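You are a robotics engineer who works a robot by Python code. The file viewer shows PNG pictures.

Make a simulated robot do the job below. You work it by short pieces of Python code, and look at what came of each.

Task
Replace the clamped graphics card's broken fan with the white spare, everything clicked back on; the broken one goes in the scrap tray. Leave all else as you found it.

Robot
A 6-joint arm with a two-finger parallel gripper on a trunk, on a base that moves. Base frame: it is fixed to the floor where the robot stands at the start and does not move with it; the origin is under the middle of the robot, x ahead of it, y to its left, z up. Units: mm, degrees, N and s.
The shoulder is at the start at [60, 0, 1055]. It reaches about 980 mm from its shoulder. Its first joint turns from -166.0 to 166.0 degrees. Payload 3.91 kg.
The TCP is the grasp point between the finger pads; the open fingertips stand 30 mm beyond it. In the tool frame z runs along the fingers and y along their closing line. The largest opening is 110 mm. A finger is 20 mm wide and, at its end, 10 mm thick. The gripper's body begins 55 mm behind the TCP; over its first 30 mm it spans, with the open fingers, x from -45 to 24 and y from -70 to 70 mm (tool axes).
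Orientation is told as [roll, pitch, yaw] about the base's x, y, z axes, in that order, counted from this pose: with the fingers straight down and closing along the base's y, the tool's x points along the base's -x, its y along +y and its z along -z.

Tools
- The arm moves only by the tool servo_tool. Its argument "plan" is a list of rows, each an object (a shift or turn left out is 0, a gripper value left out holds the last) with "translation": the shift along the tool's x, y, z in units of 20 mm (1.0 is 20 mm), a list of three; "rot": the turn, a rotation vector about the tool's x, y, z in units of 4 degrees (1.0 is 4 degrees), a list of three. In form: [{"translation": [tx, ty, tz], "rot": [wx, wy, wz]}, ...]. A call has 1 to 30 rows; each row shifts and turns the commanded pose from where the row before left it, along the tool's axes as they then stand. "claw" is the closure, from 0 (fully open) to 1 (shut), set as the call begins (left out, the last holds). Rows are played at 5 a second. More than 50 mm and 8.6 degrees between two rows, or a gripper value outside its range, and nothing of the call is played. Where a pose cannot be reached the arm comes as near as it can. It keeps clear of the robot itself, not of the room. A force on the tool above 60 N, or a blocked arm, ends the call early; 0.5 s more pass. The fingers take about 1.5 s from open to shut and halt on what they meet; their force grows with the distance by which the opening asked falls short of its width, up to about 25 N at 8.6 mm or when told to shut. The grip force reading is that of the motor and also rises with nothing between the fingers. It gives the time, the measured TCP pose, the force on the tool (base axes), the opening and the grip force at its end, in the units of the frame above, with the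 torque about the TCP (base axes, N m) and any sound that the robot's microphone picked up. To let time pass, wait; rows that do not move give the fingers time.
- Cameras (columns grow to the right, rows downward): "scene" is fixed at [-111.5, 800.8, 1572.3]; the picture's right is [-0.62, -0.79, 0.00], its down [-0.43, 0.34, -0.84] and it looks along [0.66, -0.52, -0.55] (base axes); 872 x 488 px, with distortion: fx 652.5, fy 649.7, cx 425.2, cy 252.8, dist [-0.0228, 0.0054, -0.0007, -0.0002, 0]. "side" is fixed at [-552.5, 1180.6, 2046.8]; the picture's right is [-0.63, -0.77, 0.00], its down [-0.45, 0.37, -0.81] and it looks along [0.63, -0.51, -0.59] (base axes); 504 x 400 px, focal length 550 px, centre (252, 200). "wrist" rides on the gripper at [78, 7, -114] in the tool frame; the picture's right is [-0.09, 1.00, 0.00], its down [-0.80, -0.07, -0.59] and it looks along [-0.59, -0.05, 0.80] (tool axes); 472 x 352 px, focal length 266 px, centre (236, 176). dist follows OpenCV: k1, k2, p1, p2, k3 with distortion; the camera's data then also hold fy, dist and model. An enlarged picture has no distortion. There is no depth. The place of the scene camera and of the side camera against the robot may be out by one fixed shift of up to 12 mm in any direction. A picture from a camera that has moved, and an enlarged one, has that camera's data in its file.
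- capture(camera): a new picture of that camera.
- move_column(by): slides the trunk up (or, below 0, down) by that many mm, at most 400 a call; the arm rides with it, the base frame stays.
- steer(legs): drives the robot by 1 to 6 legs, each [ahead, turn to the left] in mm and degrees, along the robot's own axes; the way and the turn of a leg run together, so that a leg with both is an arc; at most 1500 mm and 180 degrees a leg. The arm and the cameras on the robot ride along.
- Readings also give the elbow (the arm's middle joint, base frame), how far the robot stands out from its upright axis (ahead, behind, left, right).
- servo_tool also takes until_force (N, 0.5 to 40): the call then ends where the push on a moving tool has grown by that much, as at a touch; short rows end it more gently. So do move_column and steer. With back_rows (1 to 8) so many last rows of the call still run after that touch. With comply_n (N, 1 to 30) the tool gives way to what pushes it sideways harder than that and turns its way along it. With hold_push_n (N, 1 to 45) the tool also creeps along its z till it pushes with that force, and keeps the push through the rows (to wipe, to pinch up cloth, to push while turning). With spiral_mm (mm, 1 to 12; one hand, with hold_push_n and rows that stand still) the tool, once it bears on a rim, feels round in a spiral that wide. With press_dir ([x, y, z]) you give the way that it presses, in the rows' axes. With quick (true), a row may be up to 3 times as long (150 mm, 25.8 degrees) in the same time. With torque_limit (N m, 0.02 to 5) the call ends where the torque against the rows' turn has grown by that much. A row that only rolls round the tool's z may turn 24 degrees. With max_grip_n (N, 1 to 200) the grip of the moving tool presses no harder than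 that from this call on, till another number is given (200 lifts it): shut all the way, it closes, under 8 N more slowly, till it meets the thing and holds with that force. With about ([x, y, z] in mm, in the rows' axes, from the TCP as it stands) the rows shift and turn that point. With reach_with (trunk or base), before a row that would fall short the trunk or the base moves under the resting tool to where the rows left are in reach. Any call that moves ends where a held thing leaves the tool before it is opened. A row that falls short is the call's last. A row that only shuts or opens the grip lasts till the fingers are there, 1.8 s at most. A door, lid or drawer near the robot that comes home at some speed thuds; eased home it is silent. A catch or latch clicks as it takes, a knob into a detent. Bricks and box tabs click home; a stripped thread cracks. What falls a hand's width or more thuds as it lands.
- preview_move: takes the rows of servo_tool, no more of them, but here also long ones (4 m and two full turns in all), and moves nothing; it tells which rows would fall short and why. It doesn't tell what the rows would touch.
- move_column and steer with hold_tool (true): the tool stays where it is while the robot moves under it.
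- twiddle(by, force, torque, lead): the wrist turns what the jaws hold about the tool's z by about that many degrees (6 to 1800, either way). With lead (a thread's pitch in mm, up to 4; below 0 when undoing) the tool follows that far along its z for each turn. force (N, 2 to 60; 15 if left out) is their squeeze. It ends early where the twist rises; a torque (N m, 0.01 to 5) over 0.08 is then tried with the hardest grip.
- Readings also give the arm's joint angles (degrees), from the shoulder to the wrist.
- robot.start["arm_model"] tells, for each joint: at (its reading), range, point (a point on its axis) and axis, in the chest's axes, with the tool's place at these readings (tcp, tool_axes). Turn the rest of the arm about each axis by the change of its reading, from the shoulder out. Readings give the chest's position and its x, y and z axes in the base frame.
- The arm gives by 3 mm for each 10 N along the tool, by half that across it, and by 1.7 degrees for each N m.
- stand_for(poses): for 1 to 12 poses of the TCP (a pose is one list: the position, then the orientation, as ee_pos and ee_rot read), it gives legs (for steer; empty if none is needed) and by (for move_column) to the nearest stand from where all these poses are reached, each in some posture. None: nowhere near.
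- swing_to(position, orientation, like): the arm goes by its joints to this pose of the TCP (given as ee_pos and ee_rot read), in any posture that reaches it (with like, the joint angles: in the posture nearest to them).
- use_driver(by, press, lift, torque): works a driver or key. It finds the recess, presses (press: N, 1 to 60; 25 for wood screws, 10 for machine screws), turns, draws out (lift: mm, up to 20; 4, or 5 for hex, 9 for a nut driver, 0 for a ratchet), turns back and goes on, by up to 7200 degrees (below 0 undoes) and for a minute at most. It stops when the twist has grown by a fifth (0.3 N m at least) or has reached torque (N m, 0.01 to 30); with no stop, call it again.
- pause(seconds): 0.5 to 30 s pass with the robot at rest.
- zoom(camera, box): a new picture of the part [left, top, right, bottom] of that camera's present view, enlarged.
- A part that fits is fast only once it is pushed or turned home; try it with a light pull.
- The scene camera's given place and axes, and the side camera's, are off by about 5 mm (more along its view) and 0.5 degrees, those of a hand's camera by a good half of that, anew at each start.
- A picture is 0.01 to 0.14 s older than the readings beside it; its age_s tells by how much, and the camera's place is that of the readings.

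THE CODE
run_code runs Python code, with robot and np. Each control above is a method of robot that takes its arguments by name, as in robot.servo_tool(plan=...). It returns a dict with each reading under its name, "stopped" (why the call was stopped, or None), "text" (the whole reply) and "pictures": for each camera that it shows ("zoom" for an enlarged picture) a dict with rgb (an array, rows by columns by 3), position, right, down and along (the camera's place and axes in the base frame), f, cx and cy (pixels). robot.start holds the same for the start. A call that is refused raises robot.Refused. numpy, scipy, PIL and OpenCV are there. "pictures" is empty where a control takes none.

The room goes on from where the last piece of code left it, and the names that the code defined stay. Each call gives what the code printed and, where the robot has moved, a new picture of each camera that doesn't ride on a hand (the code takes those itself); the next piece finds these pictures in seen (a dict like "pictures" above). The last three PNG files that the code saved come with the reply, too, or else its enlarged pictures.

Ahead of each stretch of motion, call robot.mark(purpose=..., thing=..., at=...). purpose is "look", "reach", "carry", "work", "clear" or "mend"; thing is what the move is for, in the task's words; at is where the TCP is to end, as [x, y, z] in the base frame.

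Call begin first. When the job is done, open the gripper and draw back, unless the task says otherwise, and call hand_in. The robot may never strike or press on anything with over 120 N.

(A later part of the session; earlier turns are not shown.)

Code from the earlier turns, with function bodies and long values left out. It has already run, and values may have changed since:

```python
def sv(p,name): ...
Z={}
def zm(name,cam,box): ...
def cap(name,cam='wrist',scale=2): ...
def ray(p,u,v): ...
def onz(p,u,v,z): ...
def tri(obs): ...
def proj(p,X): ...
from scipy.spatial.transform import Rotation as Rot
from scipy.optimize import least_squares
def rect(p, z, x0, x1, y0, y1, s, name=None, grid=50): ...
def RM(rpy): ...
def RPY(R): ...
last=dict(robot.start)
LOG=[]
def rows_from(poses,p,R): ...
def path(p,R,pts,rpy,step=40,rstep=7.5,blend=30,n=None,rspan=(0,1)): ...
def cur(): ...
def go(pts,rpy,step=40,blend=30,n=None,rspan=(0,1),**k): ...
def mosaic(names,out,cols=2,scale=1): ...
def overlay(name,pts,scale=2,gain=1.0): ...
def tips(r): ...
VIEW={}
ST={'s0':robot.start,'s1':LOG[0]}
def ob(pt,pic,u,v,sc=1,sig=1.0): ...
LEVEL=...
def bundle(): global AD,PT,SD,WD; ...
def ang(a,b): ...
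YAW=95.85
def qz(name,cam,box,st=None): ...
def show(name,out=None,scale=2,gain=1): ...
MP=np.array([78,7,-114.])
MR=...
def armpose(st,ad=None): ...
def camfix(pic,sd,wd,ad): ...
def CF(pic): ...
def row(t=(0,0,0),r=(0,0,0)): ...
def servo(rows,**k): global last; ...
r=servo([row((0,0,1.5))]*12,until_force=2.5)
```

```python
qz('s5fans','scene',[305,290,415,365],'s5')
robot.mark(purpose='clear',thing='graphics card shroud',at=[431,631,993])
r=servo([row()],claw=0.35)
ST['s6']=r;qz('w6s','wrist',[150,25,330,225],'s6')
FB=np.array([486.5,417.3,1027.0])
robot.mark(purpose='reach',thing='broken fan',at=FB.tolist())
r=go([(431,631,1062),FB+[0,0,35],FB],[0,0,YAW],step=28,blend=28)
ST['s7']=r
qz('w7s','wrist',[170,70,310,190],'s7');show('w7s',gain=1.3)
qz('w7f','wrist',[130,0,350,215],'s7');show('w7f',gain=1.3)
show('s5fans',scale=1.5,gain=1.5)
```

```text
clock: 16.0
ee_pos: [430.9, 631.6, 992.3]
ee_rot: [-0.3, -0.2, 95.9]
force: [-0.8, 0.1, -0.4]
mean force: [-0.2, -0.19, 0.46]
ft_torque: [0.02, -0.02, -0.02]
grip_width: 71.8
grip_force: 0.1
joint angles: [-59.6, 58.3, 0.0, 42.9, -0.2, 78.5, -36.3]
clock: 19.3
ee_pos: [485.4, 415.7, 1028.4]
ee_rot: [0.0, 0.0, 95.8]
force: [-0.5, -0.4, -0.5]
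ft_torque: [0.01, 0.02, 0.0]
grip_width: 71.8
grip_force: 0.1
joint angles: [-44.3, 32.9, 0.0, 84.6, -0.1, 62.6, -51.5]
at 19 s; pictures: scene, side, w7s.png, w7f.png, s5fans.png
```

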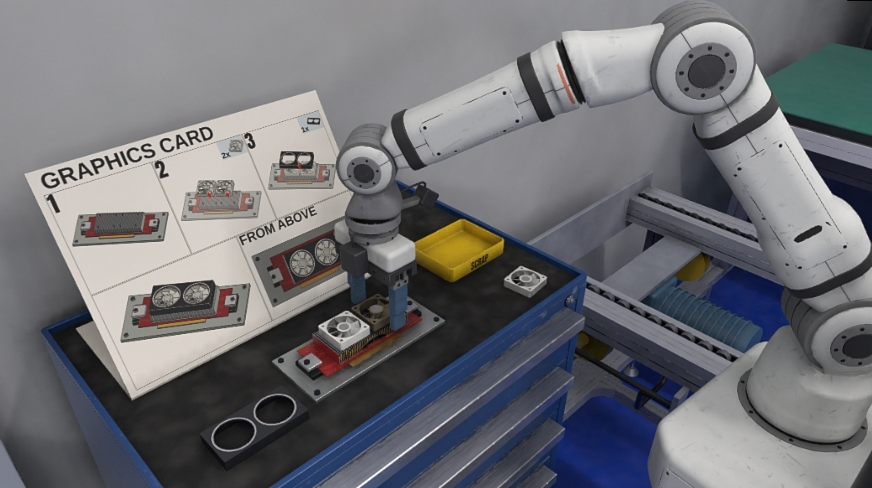

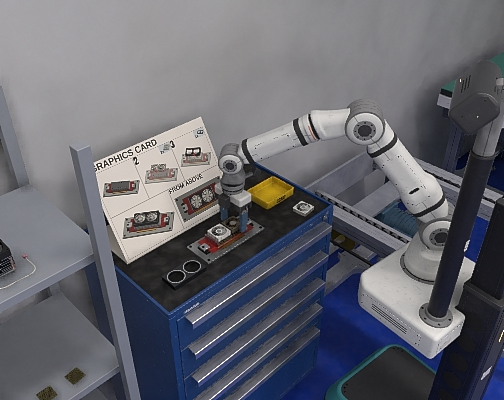

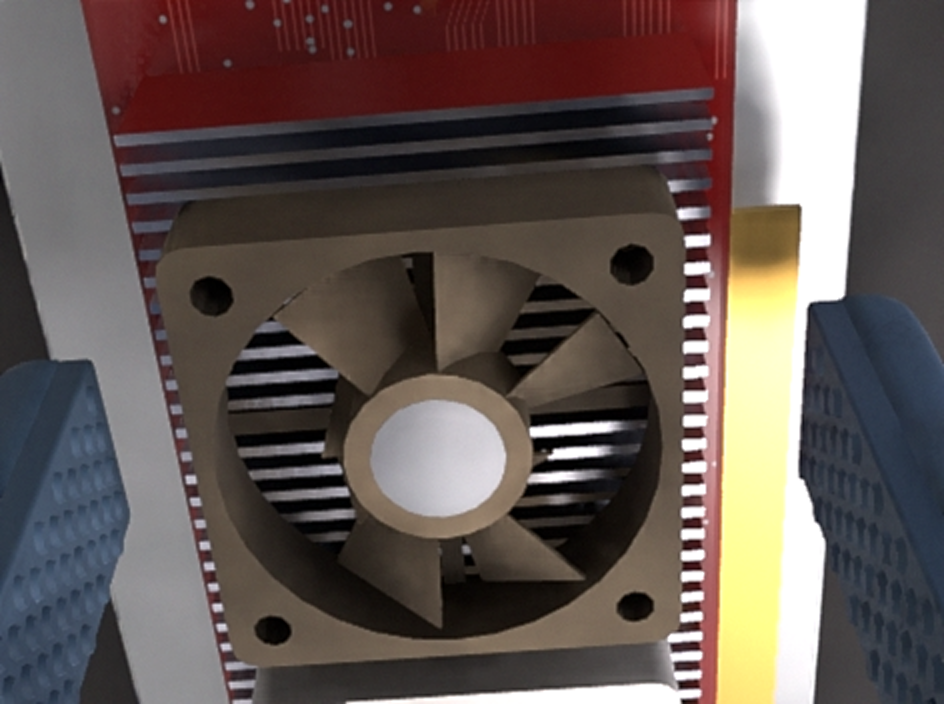

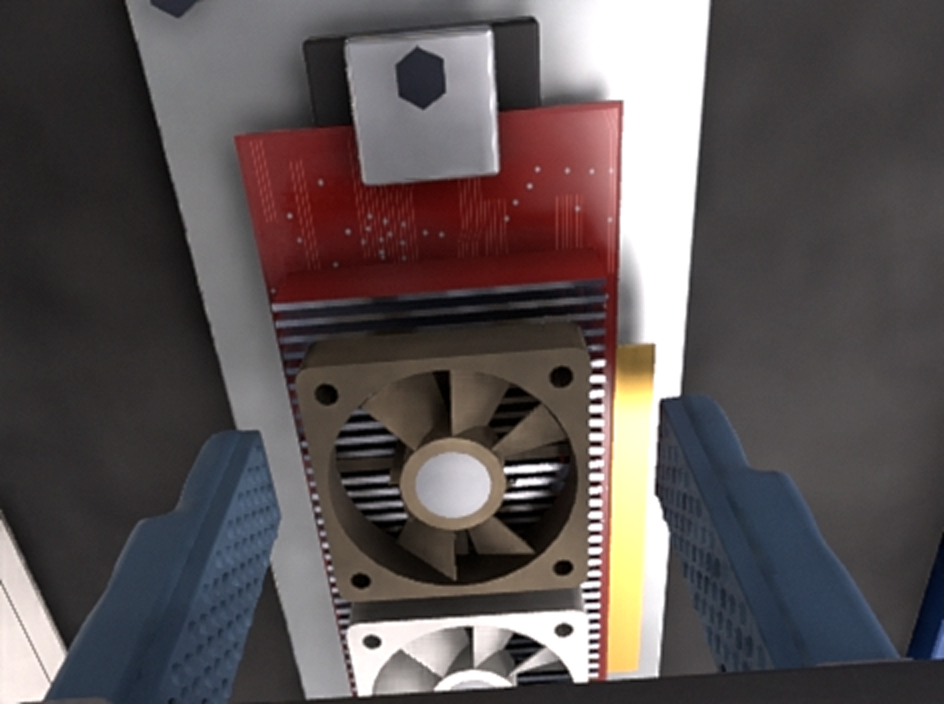

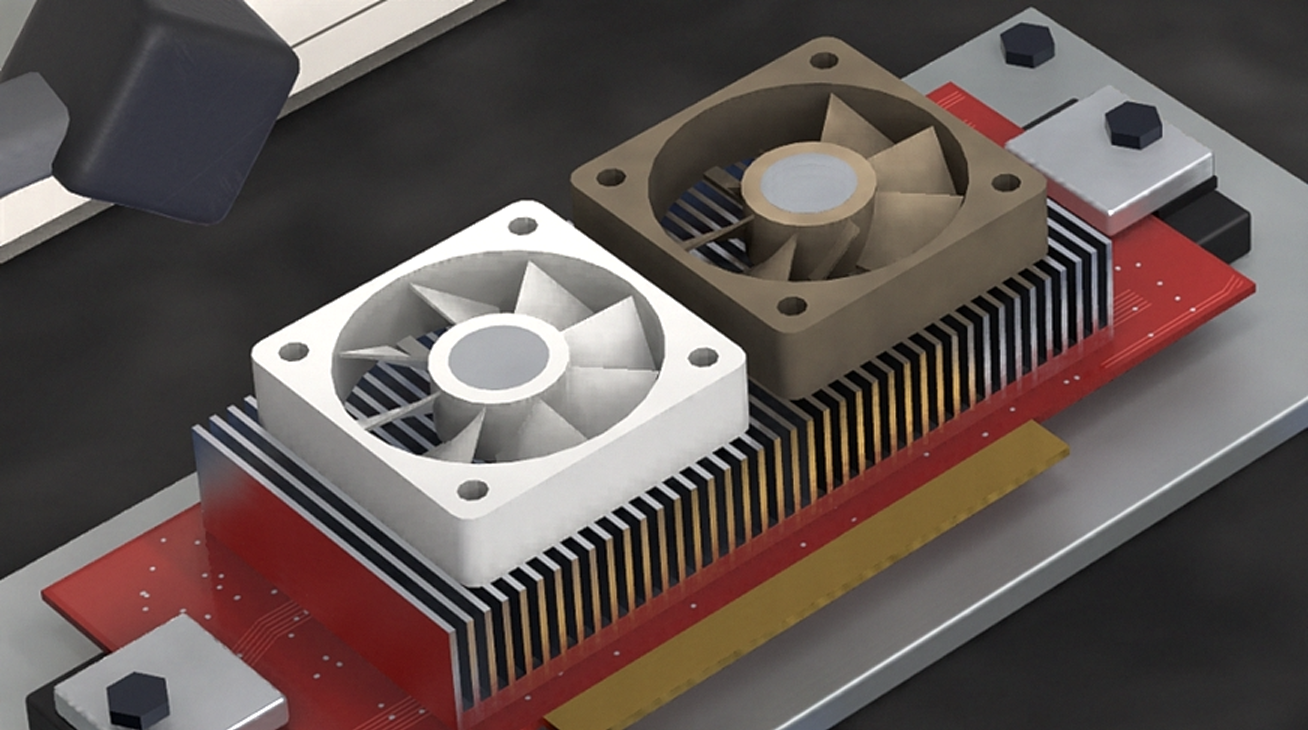

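```python
for k,(a,b) in enumerate([((824,60),(211.5,296.5)),((1007,182.5),(632,264.5)),((792,306),(635.5,606.5)),((610.5,177.5),(273,630.5))]):
    ob('fb%d'%k,'s5fans',*a,1.5,.7);ob('fb%d'%k,'w7s',*b,2,.7)
ob('fw0','s5fans',523,225.5,1.5,.7);ob('fw0','w7f',372,641.5,2,.7);ob('fw1','s5fans',703,357,1.5,.7);ob('fw1','w7f',564.5,630,2,.7)
LEVEL.append(['fb0','fb1','fb2','fb3','fw0','fw1'])
ob('hubB','w7s',438.5,460,2);ob('hubB','s5fans',809,183,1.5);ob('hs2','w7s',714,88,2,1.5);ob('g0','w7s',800,207,2,1.5)
ob('c2','w7f',421,78,2);ob('c3','w7f',623,101,2);ob('pcb2','w7f',234,136,2);ob('pcb2','s5fans',950,82,1.5)
ob('fL+','w7s',92,360,2,2);ob('fR+','w7s',808,303,2,2)
ob('hubB','w3s',447,283,2);ob('hubW','w3s',474,567,2);ob('g0','w3s',689,128,2);ob('sh2','w3s',649,64,2,1.5);ob('sh3','w3s',214,105,2,1.5);ob('hs2','w3s',634,15,2,1.5)
ob('hubB','w4s',456,211,2);ob('fb2','w4s',568,307,2);ob('fb3','w4s',361.5,323,2);ob('b6','w4s',490,617,2);ob('g0','w4s',662,86,2);ob('pcb','w4s',366,587,2)
bundle()
e,R=armpose('s7');print(e,RPY(R))
for n in ['hubB','fb0','fb1','fb2','fb3','hs2']: print(n,R.T@(PT[n]-e))
for a,b in [('fb0','fb3'),('fb1','fb2'),('fb1','fb0'),('fb2','fb3')]: print(ang(a,b))
```

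```text
cost 23.3239697587238 n 300 151
scene [-3.63  7.12  2.02 -0.32  0.37  0.04] wrist [-1.3  -1.54 -1.32 -0.14  0.27 -0.17] [ 23.13 -63.2   45.54  24.99]
{'s0': array([ 0.12,  0.82,  0.13,  0.09, -0.04,  0.02]), 's1': array([ 0.52, -0.18, -0.89, -0.02, -0.03, -0.02]), 's2': array([ 0.38, -0.31,  0.32,  0.  ,  0.  , -0.02]), 's3': array([-0.22,  0.05,  0.07, -0.  ,  0.01, -0.01]), 's4': array([-1.44, -0.11,  0.09,  0.  ,  0.03,  0.02]), 's5': array([ 0., -0.,  0.,  0.,  0.,  0.]), 's6': array([-0., -0., -0.,  0.,  0., -0.]), 's7': array([ 0.17, -0.15,  0.15,  0.  , -0.02,  0.03])}
b4 [514.5  553.82 967.61] [0.57 0.66 0.71]
b5 [433.43 545.61 967.62] [0.56 0.6  0.7 ]
b6 [475.51 535.1  982.53] [0.49 0.55 0.65]
c0 [454.51 336.06 967.63] [0.53 0.5  0.7 ]
c1 [535.4  343.91 967.61] [0.57 0.49 0.71]
c2 [493.23 354.62 982.55] [0.41 0.38 0.65]
c3 [458.88 358.33 974.31] [0.4  0.38 0.66]
fb0 [ 508.92  399.34 1005.1 ] [0.37 0.37 0.56]
fb1 [ 469.17  395.38 1005.12] [0.35 0.35 0.56]
fb2 [ 465.33  435.1  1005.1 ] [0.36 0.39 0.55]
fb3 [ 505.04  439.07 1005.06] [0.38 0.41 0.56]
fw0 [ 503.48  454.81 1005.08] [0.41 0.44 0.56]
fw1 [ 463.74  450.97 1005.12] [0.4  0.42 0.56]
g0 [446.69 401.86 974.33] [0.38 0.37 0.68]
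g1 [437.73 489.95 974.39] [0.49 0.54 0.68]
hs2 [461.44 382.71 993.04] [0.37 0.37 0.75]
hubB [ 487.08  417.3  1004.68] [0.34 0.37 0.56]
hubW [ 481.5   472.68 1004.63] [0.39 0.45 0.56]
pcb [509.81 531.67 974.36] [0.5  0.58 0.66]
pcb2 [526.31 365.08 974.44] [0.52 0.43 0.81]
sh0 [ 507.06  503.87 1008.82] [0.51 0.58 0.61]
sh1 [ 450.39  498.04 1008.83] [0.51 0.55 0.61]
sh2 [ 461.7   386.01 1008.83] [0.38 0.38 0.61]
sh3 [ 517.89  391.81 1008.83] [0.41 0.4  0.62]
sp0 [465.63 150.49 971.2 ] [0.6 0.6 0.7]
sp1 [426.58 142.26 971.2 ] [0.58 0.62 0.7 ]
sp2 [418.26 181.27 971.23] [0.53 0.56 0.69]
sp3 [457.22 189.59 971.22] [0.55 0.55 0.69]
sp4 [442.01 165.91 970.45] [0.58 0.58 0.77]
[ 485.57  415.55 1028.55] [-0.02 -0.   95.83]
hubB [-1.59 -1.67 23.87]
fb0 [ 18.49 -21.57  23.45]
fb1 [18.4  18.37 23.42]
fb2 [-21.51  18.16  23.44]
fb3 [-21.42 -21.75  23.49]
hs2 [30.21 27.35 35.5 ]
(95.57, 39.92)
(95.52, 39.9)
(5.69, 39.94)
(5.71, 39.91)
at 19 s; pictures: none, as the robot has not moved
```

```python
r=servo([row((-1.3,-1.4,1.8))]+[row()]*4,claw=1.0)
ST['s8']=r
qz('w8s','wrist',[170,70,310,190],'s8');show('w8s',gain=1.3)
qz('w8f','wrist',[130,0,350,215],'s8')
qz('s8fans','scene',[305,290,415,365],'s8');show('s8fans',scale=1.5,gain=1.5)
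```

```text
clock: 20.6
ee_pos: [487.2, 417.4, 1026.6]
ee_rot: [0.1, 0.0, 95.8]
force: [0.1, -0.1, 0.5]
mean force: [0.35, 0.14, 0.43]
ft_torque: [-0.03, -0.01, 0.04]
grip_width: 49.0
grip_force: 24.8
joint angles: [-44.3, 33.4, 0.0, 84.1, -0.1, 62.6, -51.6]
heard: pop
at 21 s; pictures: scene, side, w8s.png, s8fans.png
```

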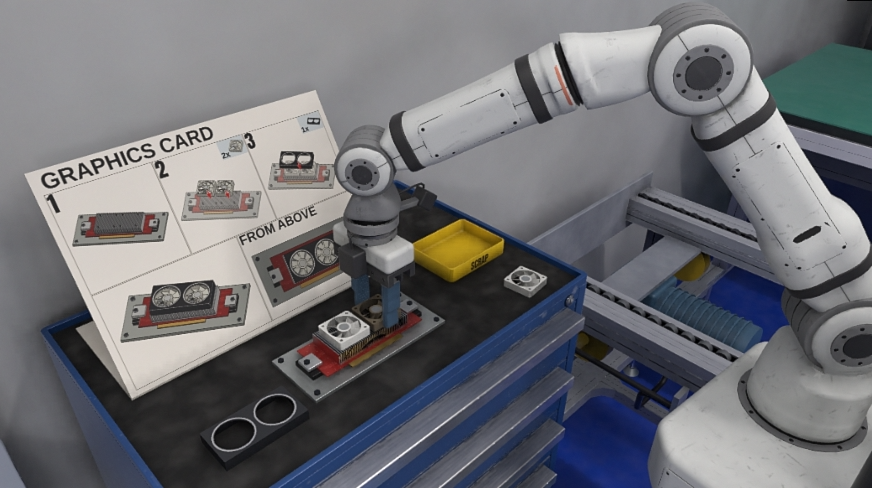

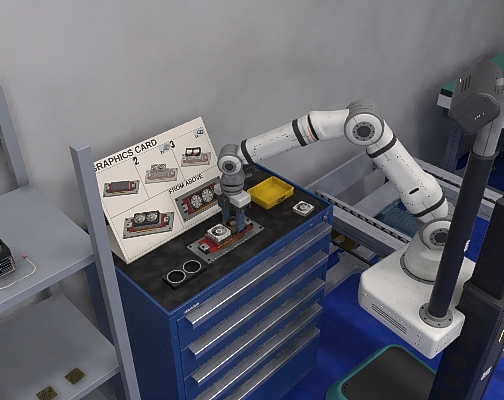

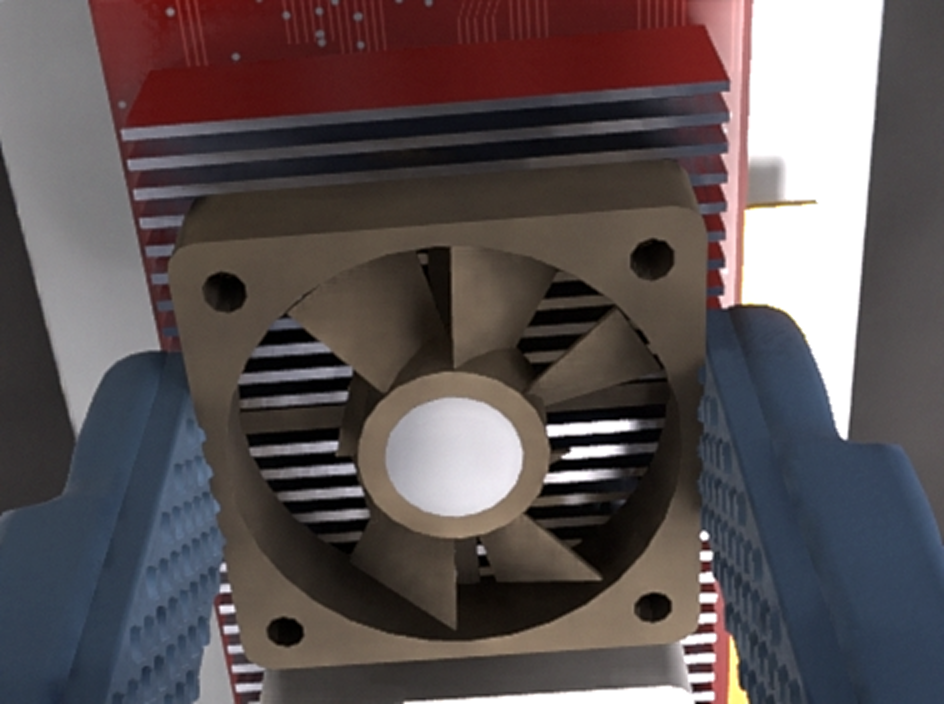

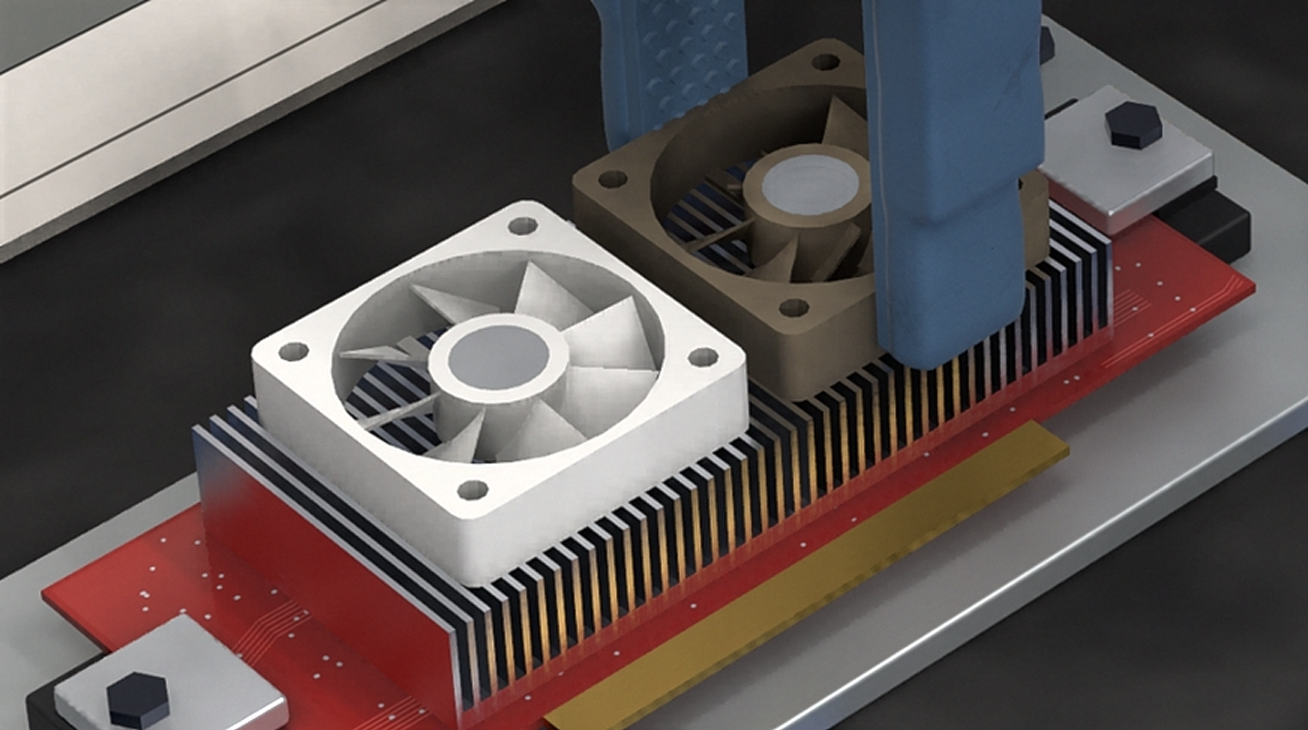

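```python
T=CF('tray')
b=np.array([onz(T,*uv,959.3) for uv in [(98,262),(297,377),(548,230)]]);print(b)
for z in (985,987,989,991):
    t=np.array([onz(T,*uv,z) for uv in [(97,197),(298,314),(551,169),(349,68)]]);print(z,t,t.mean(0))
W=CF('w0')
print([onz(W,u/2,v/2,988) for u,v in [(534,290),(551,397),(724,265)]])
```

```text
[[610.68 264.08 959.3 ]
 [517.18 253.67 959.3 ]
 [529.78 128.28 959.3 ]]
985 [[611.78 263.36 985.  ]
 [516.62 254.57 985.  ]
 [529.62 129.44 985.  ]
 [624.38 139.13 985.  ]] [570.6  196.63 985.  ]
987 [[609.29 265.23 987.  ]
 [514.46 256.46 987.  ]
 [527.41 131.77 987.  ]
 [621.85 141.43 987.  ]] [568.25 198.72 987.  ]
989 [[606.8  267.09 989.  ]
 [512.29 258.36 989.  ]
 [525.2  134.1  989.  ]
 [619.31 143.72 989.  ]] [565.9  200.82 989.  ]
991 [[604.3  268.96 991.  ]
 [510.13 260.26 991.  ]
 [523.   136.43 991.  ]
 [616.78 146.02 991.  ]] [563.55 202.92 991.  ]
[array([521.61, 127.51, 988.  ]), array([622.17, 139.76, 988.  ]), array([513.3 , 255.76, 988.  ])]
at 21 s; pictures: none, as the robot has not moved
```

```python
robot.mark(purpose='work',thing='broken fan',at=[487,417,1046])
r=servo([row((0,0,-2))]*3+[row((0,0,-4)),row((0,0,-5)),row((0,0,-5))],until_force=25)
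if r['stopped'] is None and r['grip_width']>47:
    robot.mark(purpose='carry',thing='broken fan',at=[571,196,995])
    r=go([(490,408,1058),(571,196,1058),(571,196,1004)],[0,0,YAW],step=30,blend=28)
    ST['s9']=r
    cap('w9');VIEW['w9']=('w','s9')
    qz('s9fans','scene',[305,290,415,365],'s9');show('s9fans',scale=1.5,gain=1.5)
```

```text
clock: 22.2
ee_pos: [485.6, 417.0, 1046.1]
ee_rot: [0.0, 0.0, 95.8]
force: [0.5, -0.1, -0.5]
ft_torque: [-0.01, 0.03, 0.01]
grip_width: 49.0
grip_force: 24.8
joint angles: [-44.4, 32.3, 0.0, 82.8, -0.1, 65.1, -51.5]
clock: 25.3
ee_pos: [571.3, 195.2, 1004.0]
ee_rot: [0.1, 0.0, 95.8]
force: [0.5, 0.9, -1.3]
ft_torque: [0.0, 0.0, -0.03]
grip_width: 49.0
grip_force: 24.9
joint angles: [-21.0, 28.2, 0.0, 96.6, -0.1, 55.3, -74.8]
w9 {'position': array([ 572.7,  116.9, 1117.3]), 'right': array([-1.  , -0.02,  0.  ]), 'down': array([-0.01,  0.81,  0.59]), 'along': array([-0.01,  0.59, -0.81]), 'f': 266.0, 'cx': 236.0, 'cy': 176.0, 'age_s': 0.089}
at 25 s; pictures: scene, side, w9.png, s9fans.png
```

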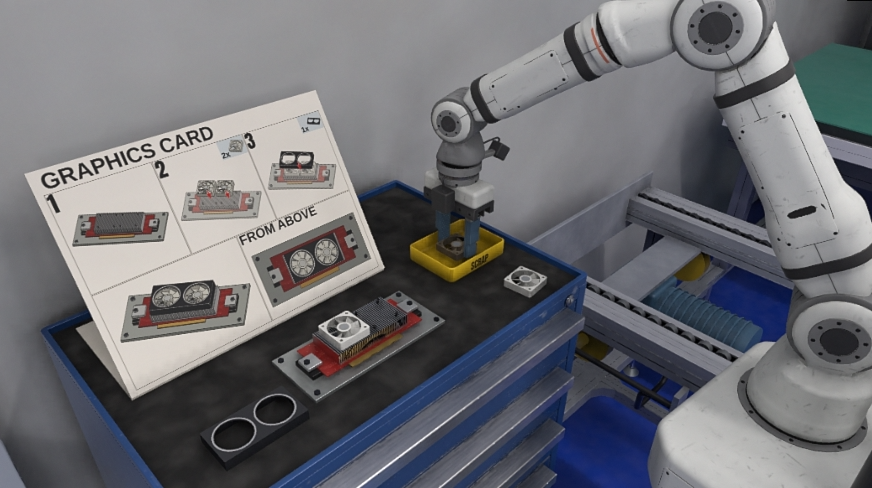

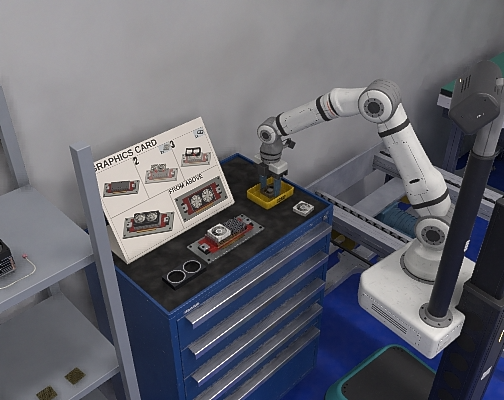

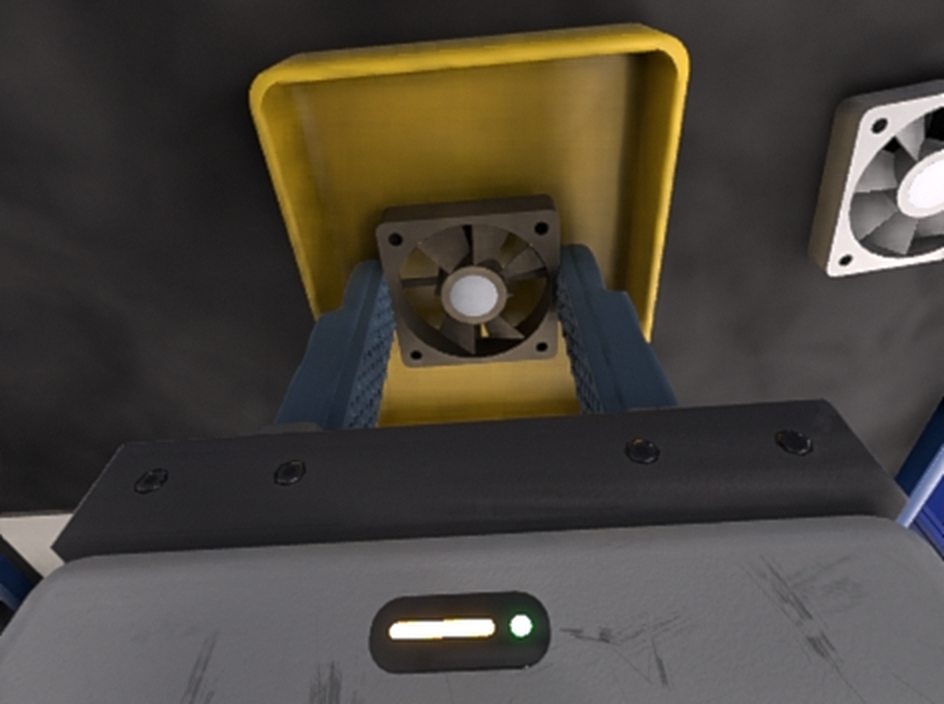

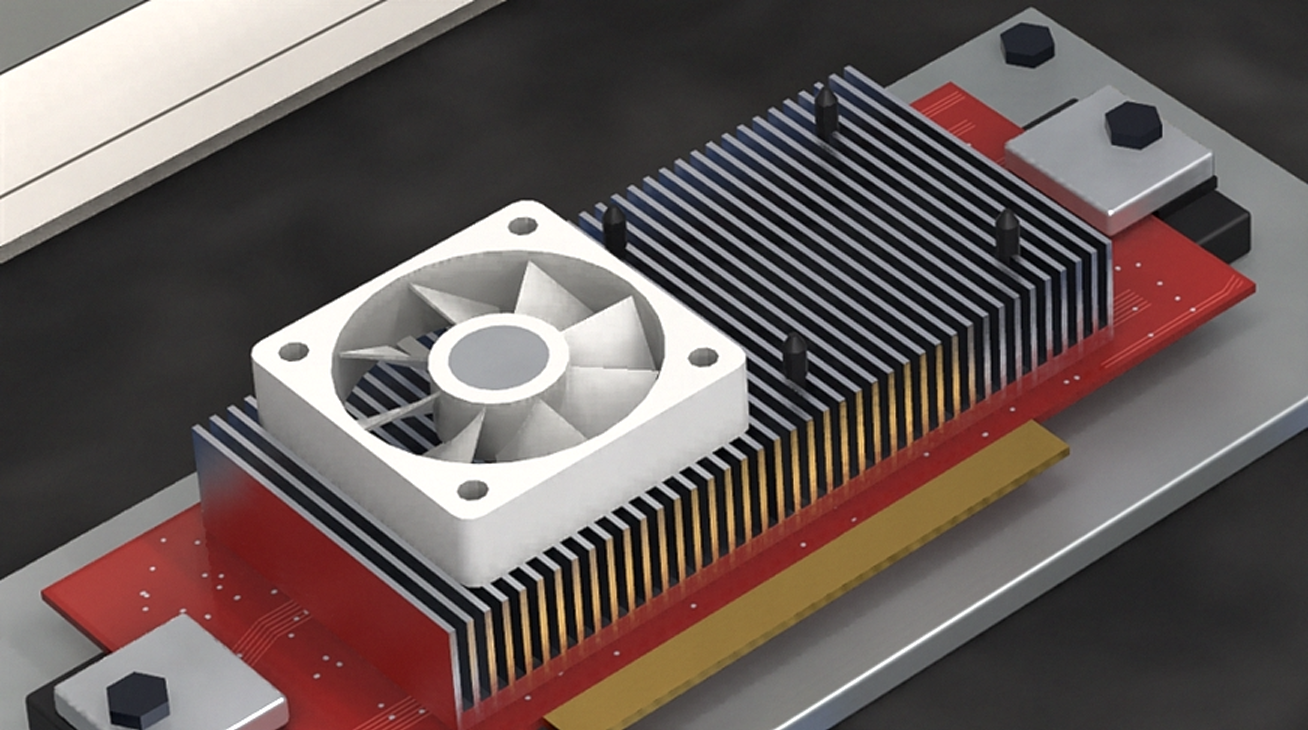

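```python
W=CF('w9');print(onz(W,880/2,126/2,971.2),PT['sp0'],onz(W,845/2,260.5/2,971.2),PT['sp3'])
r=servo([row((0,0,1.5))]*12,until_force=2.5)
if r['stopped']:
    robot.mark(purpose='clear',thing='broken fan',at=list(r['ee_pos']))
    r=servo([row()],claw=0.45)
    SP=np.array([441.9,165.9,993.0])
    robot.mark(purpose='reach',thing='white spare fan',at=SP.tolist())
    p,_=cur()
    r=go([(p[0],p[1],1045),SP+[0,0,52],SP+[0,0,16]],[0,0,102.0],step=26,blend=22)
    ST['s10']=r
    qz('w10s','wrist',[170,55,310,175],'s10');show('w10s')
    qz('s10z','scene',[395,205,565,305],'s10');show('s10z',scale=1.2,gain=1.4)
```

```text
[465.4  148.77 971.2 ] [465.63 150.49 971.2 ] [457.59 187.66 971.2 ] [457.22 189.59 971.22]
clock: 27.2
ee_pos: [572.3, 195.5, 996.4]
ee_rot: [0.1, 0.0, 95.8]
force: [-0.1, -0.6, 0.8]
ft_torque: [-0.01, 0.04, -0.01]
grip_width: 49.0
grip_force: 24.5
joint angles: [-21.0, 29.0, 0.0, 96.8, -0.1, 54.3, -74.9]
stopped in row 7: the force on the tool changed by as much as was asked; the commanded pose now lies on the row's line, as far along as the tool got
clock: 28.2
ee_pos: [572.6, 197.1, 994.8]
ee_rot: [0.1, 0.0, 95.8]
force: [0.1, -0.6, -0.1]
mean force: [0.27, 0.01, 0.43]
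ft_torque: [0.02, -0.04, -0.02]
grip_width: 61.1
grip_force: 0.0
joint angles: [-21.1, 28.9, 0.0, 96.9, -0.1, 54.3, -74.8]
clock: 30.8
ee_pos: [441.9, 165.7, 1010.2]
ee_rot: [0.1, 0.2, 101.9]
force: [-1.1, 0.3, 1.1]
ft_torque: [0.02, 0.01, -0.02]
grip_width: 61.1
grip_force: 0.1
joint angles: [-23.6, 11.9, 0.0, 120.9, -0.2, 47.4, -78.2]
at 31 s; pictures: scene, side, w10s.png, s10z.png
```

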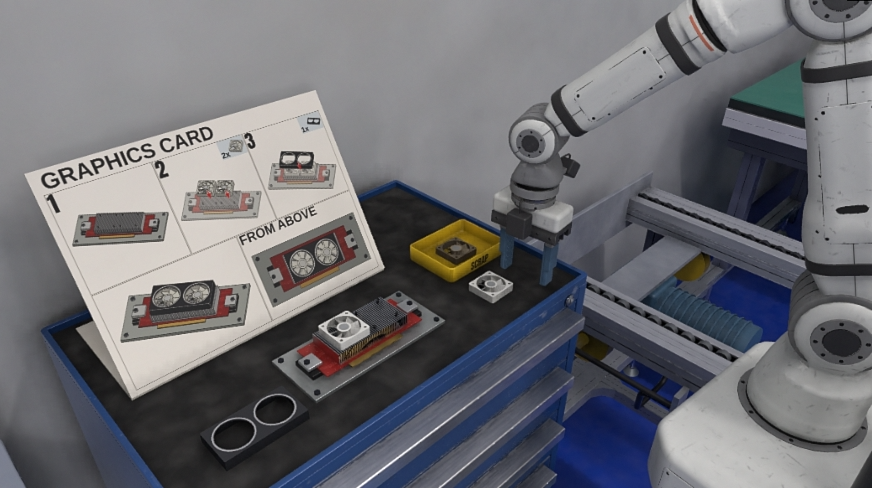

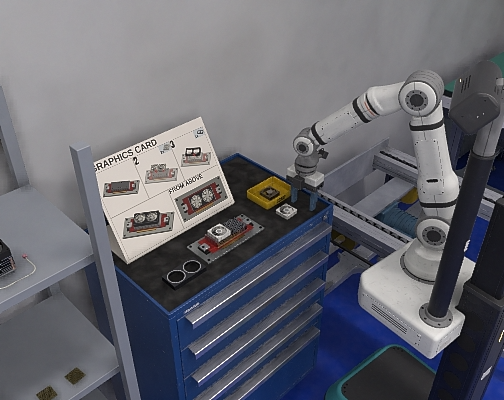

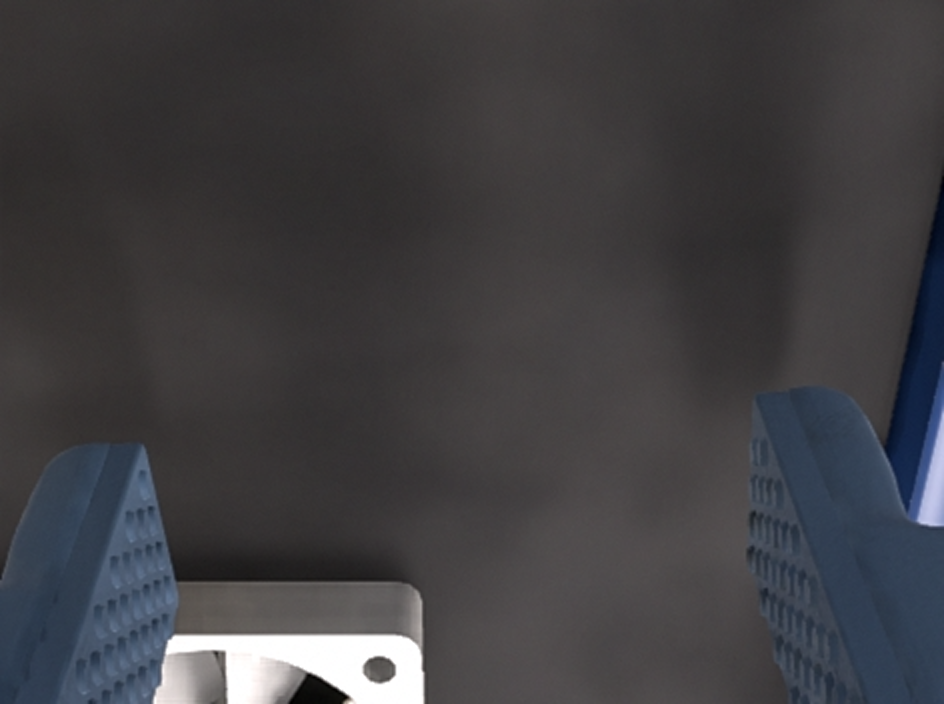

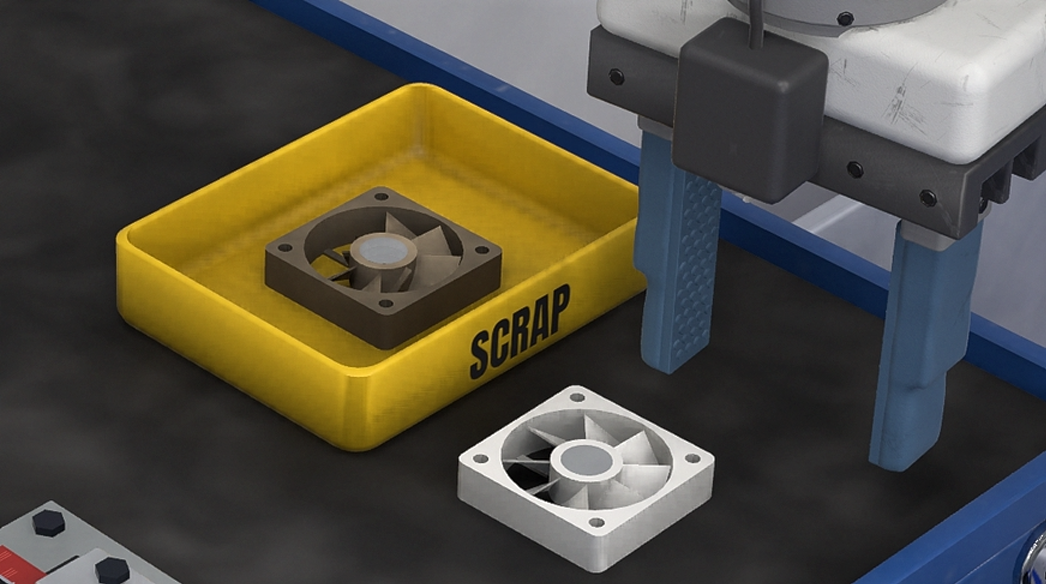

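```python
qz('s10sp','scene',[455,258,535,318],'s10');show('s10sp',scale=1.2)
cap('w10');VIEW['w10']=('w','s10')
T=CF('s10z')
def sq(P):
    P=np.array(P);c=P.mean(0);a=[]
    for i in range(4):
        d=P[(i+1)%4]-P[i];a.append((np.degrees(np.arctan2(d[1],d[0]))-55)%90+55)
    return c,np.mean(a),[round(float(np.linalg.norm(P[(i+1)%4]-P[i])),2) for i in range(4)]
P=[onz(T,u/1.2,v/1.2,971.2) for u,v in [(577.5,398),(693,458.5),(597,522),(481,458.5)]];print(np.array(P),sq(P))
print(onz(CF('w10s'),379.5/2,669.5/2,971.2))
```

```text
w10 {'position': array([ 451.8,   87.8, 1124.3]), 'right': array([-0.99, -0.12,  0.  ]), 'down': array([-0.1 ,  0.8 ,  0.59]), 'along': array([-0.07,  0.59, -0.81]), 'f': 266.0, 'cx': 236.0, 'cy': 176.0, 'age_s': 0.082}
[[486.97 200.91 971.2 ]
 [447.55 195.84 971.2 ]
 [442.84 235.18 971.2 ]
 [482.31 240.21 971.2 ]] (array([464.92, 218.04, 971.2 ]), np.float64(97.04324720667942), [39.75, 39.62, 39.79, 39.58])
[447.16 193.83 971.2 ]
at 31 s; pictures: s10sp.png, w10.png
```

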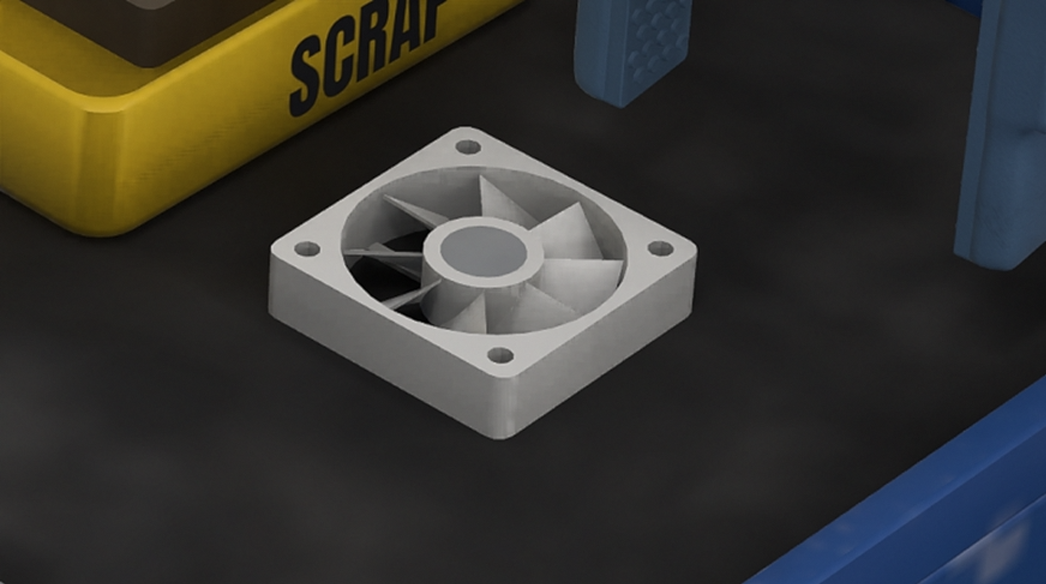

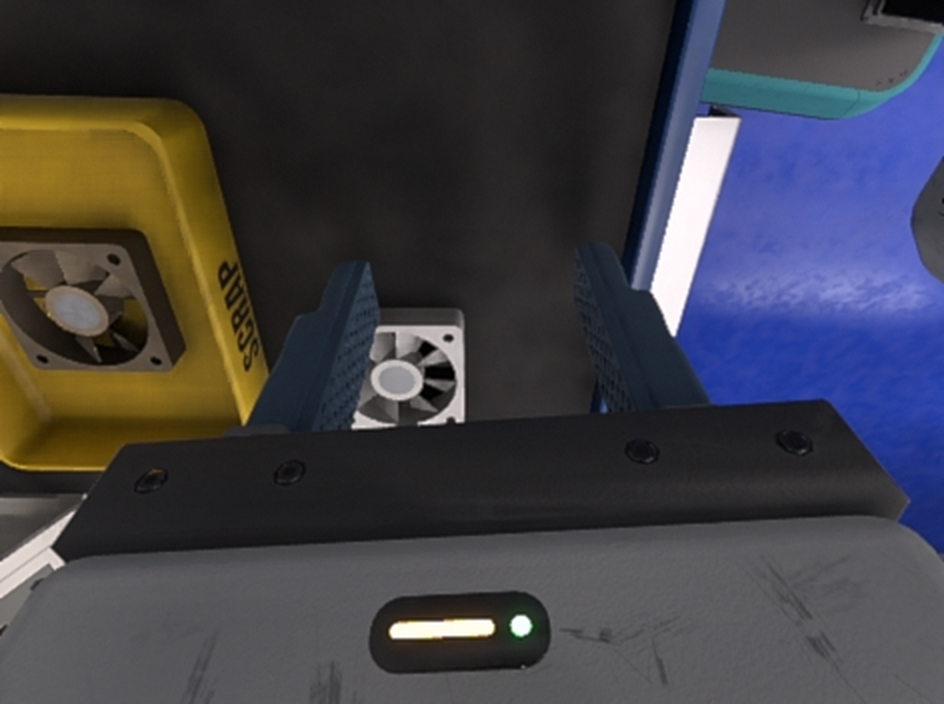

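```python
SP=np.array([464.7,216.5,993.0])
robot.mark(purpose='reach',thing='white spare fan',at=SP.tolist())
r=go([SP+[0,0,19],SP+[0,0,12]],[0,0,97.0],step=18,blend=12)
ST['s11']=r
qz('w11s','wrist',[170,60,310,180],'s11');show('w11s')
```

```text
clock: 32.1
ee_pos: [463.8, 216.9, 1003.9]
ee_rot: [-0.2, 0.1, 97.2]
force: [-0.2, 0.0, 0.6]
ft_torque: [0.02, -0.02, -0.02]
grip_width: 61.1
grip_force: 0.0
joint angles: [-28.3, 17.3, 0.0, 114.2, -0.2, 48.4, -68.7]
at 32 s; pictures: scene, side, w11s.png
```

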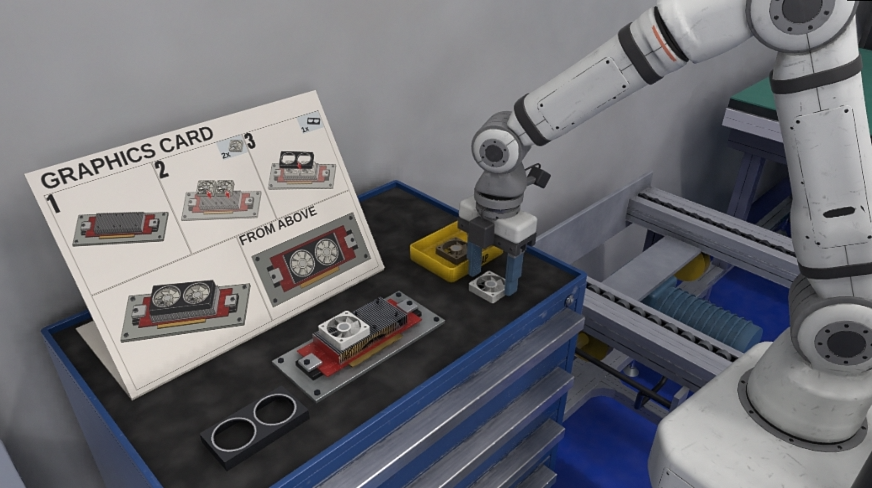

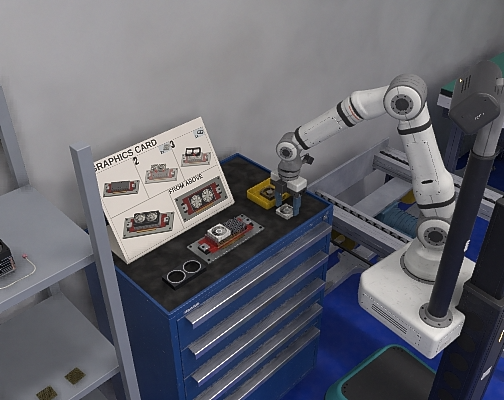

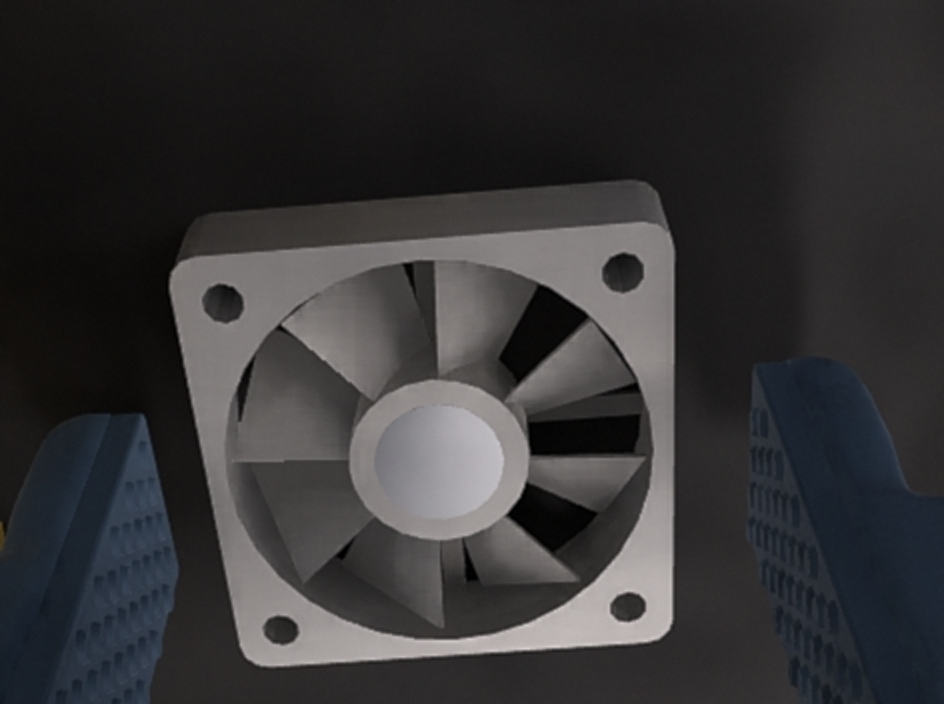

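```python
def toolcam(pic):
    p=dict(Z[pic]);o=MP+MR@WD[:3];A=MR@Rot.from_rotvec(WD[3:],degrees=True).as_matrix()
    p['position']=o;p['right'],p['down'],p['along']=A.T;return p
h=19.96
FM=np.array([[h,-h,0],[h,h,0],[-h,h,0],[-h,-h,0]])
def fanpose(pic,uv,sc=2,full=False):
    c=toolcam(pic);uv=np.array(uv)/sc
    def f(x):
        rv=x[3:6] if full else [0,0,x[3]]
        return (proj(c,Rot.from_rotvec(rv,degrees=True).apply(FM)+x[:3])-uv).ravel()
    s=least_squares(f,[0,0,25,0]+([0,0] if full else []));return s.x,np.abs(s.fun).max()
F8=fanpose('w8s',[(224.5,292),(653,259.5),(653,607.5),(285.5,632)]);print(F8)
F11=fanpose('w11s',[(223,303.5),(623,273),(628,607),(281,630.5)]);print(F11)
d=F11[0][:3]-[0,0,21.5];print(d)
assert np.abs(d[:2]).max()<3 and 8<d[2]<14
r=servo([row((d[0]*.6,d[1]*.6,d[2]*.35)),row((d[0]*.4,d[1]*.4,d[2]*.4)),row((0,0,d[2]*.25))])
r=servo([row()]*4,claw=1.0)
ST['s12']=r
qz('w12s','wrist',[170,70,310,190],'s12');show('w12s')
```

```text
(array([-0.3 ,  0.02, 21.42,  0.27]), np.float64(0.19862749929075108))
(array([-0.72, -1.58, 33.67,  0.23]), np.float64(0.15842718833926028))
[-0.72 -1.58 12.17]
clock: 33.1
ee_pos: [465.6, 216.8, 993.4]
ee_rot: [-0.2, 0.1, 97.3]
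force: [0.1, -0.3, -0.4]
ft_torque: [0.0, -0.01, -0.02]
grip_width: 61.1
grip_force: 0.1
joint angles: [-28.2, 18.4, 0.0, 114.6, -0.2, 46.9, -68.9]
clock: 34.4
ee_pos: [465.8, 216.9, 993.6]
ee_rot: [-0.2, 0.1, 97.3]
force: [0.3, 0.4, -0.7]
mean force: [-0.11, 0.11, -0.18]
ft_torque: [-0.02, 0.01, 0.0]
grip_width: 49.0
grip_force: 24.7
joint angles: [-28.2, 18.4, 0.0, 114.5, -0.2, 47.0, -68.9]
at 34 s; pictures: scene, side, w12s.png
```

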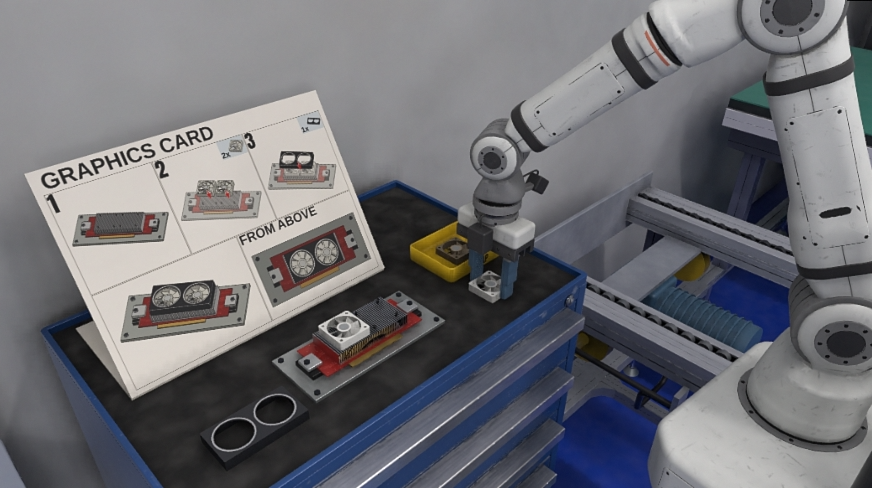

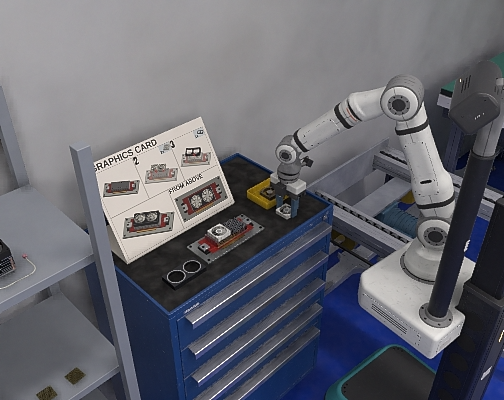

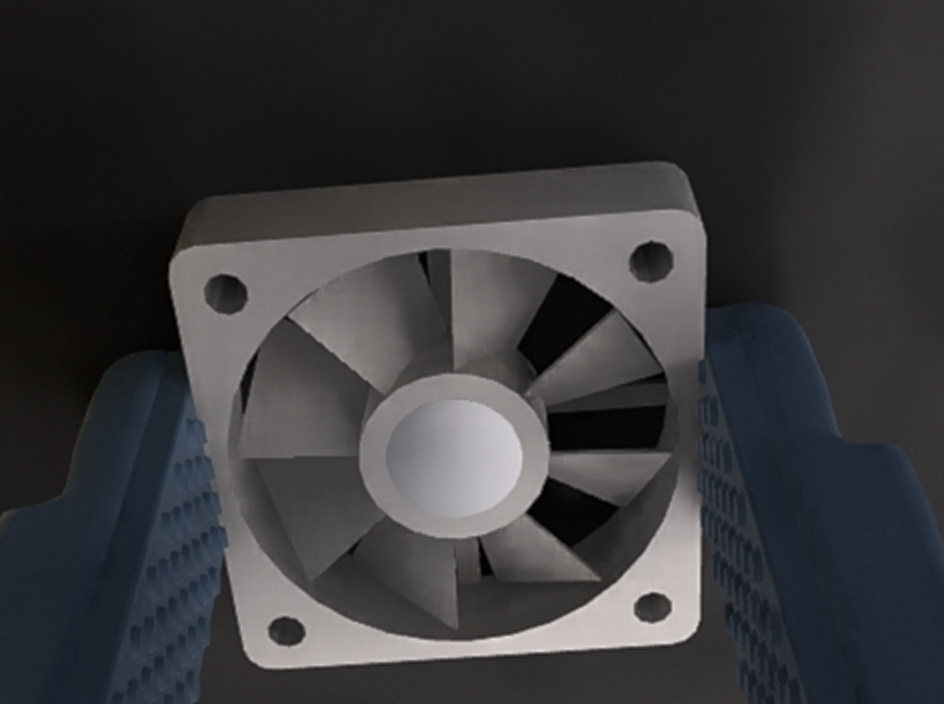

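```python
F12=fanpose('w12s',[(226,294),(651.5,261.5),(653,607.5),(287,631.5)]);print(F12)
robot.mark(purpose='carry',thing='white spare fan',at=[487.2,417.0,1027])
p,_=cur()
r=go([(p[0],p[1],1040),(487.2,417.0,1062),(487.2,417.0,1038.5)],[0,0,95.8],step=26,blend=25)
ST['s13']=r
qz('w13s','wrist',[170,70,310,190],'s13');show('w13s')
qz('w13f','wrist',[130,0,350,215],'s13');show('w13f')
qz('s13fans','scene',[305,290,415,365],'s13');show('s13fans',scale=1.5,gain=1.3)
```

```text
(array([-0.83,  0.01, 22.16,  0.19]), np.float64(0.12983001267434702))
clock: 37.7
ee_pos: [487.4, 415.3, 1039.0]
ee_rot: [-0.1, -0.2, 95.7]
force: [0.1, 0.1, -0.8]
ft_torque: [0.0, -0.03, 0.05]
grip_width: 49.0
grip_force: 24.9
joint angles: [-44.2, 32.5, 0.0, 83.5, 0.1, 63.9, -51.6]
at 38 s; pictures: scene, side, w13s.png, w13f.png, s13fans.png
```

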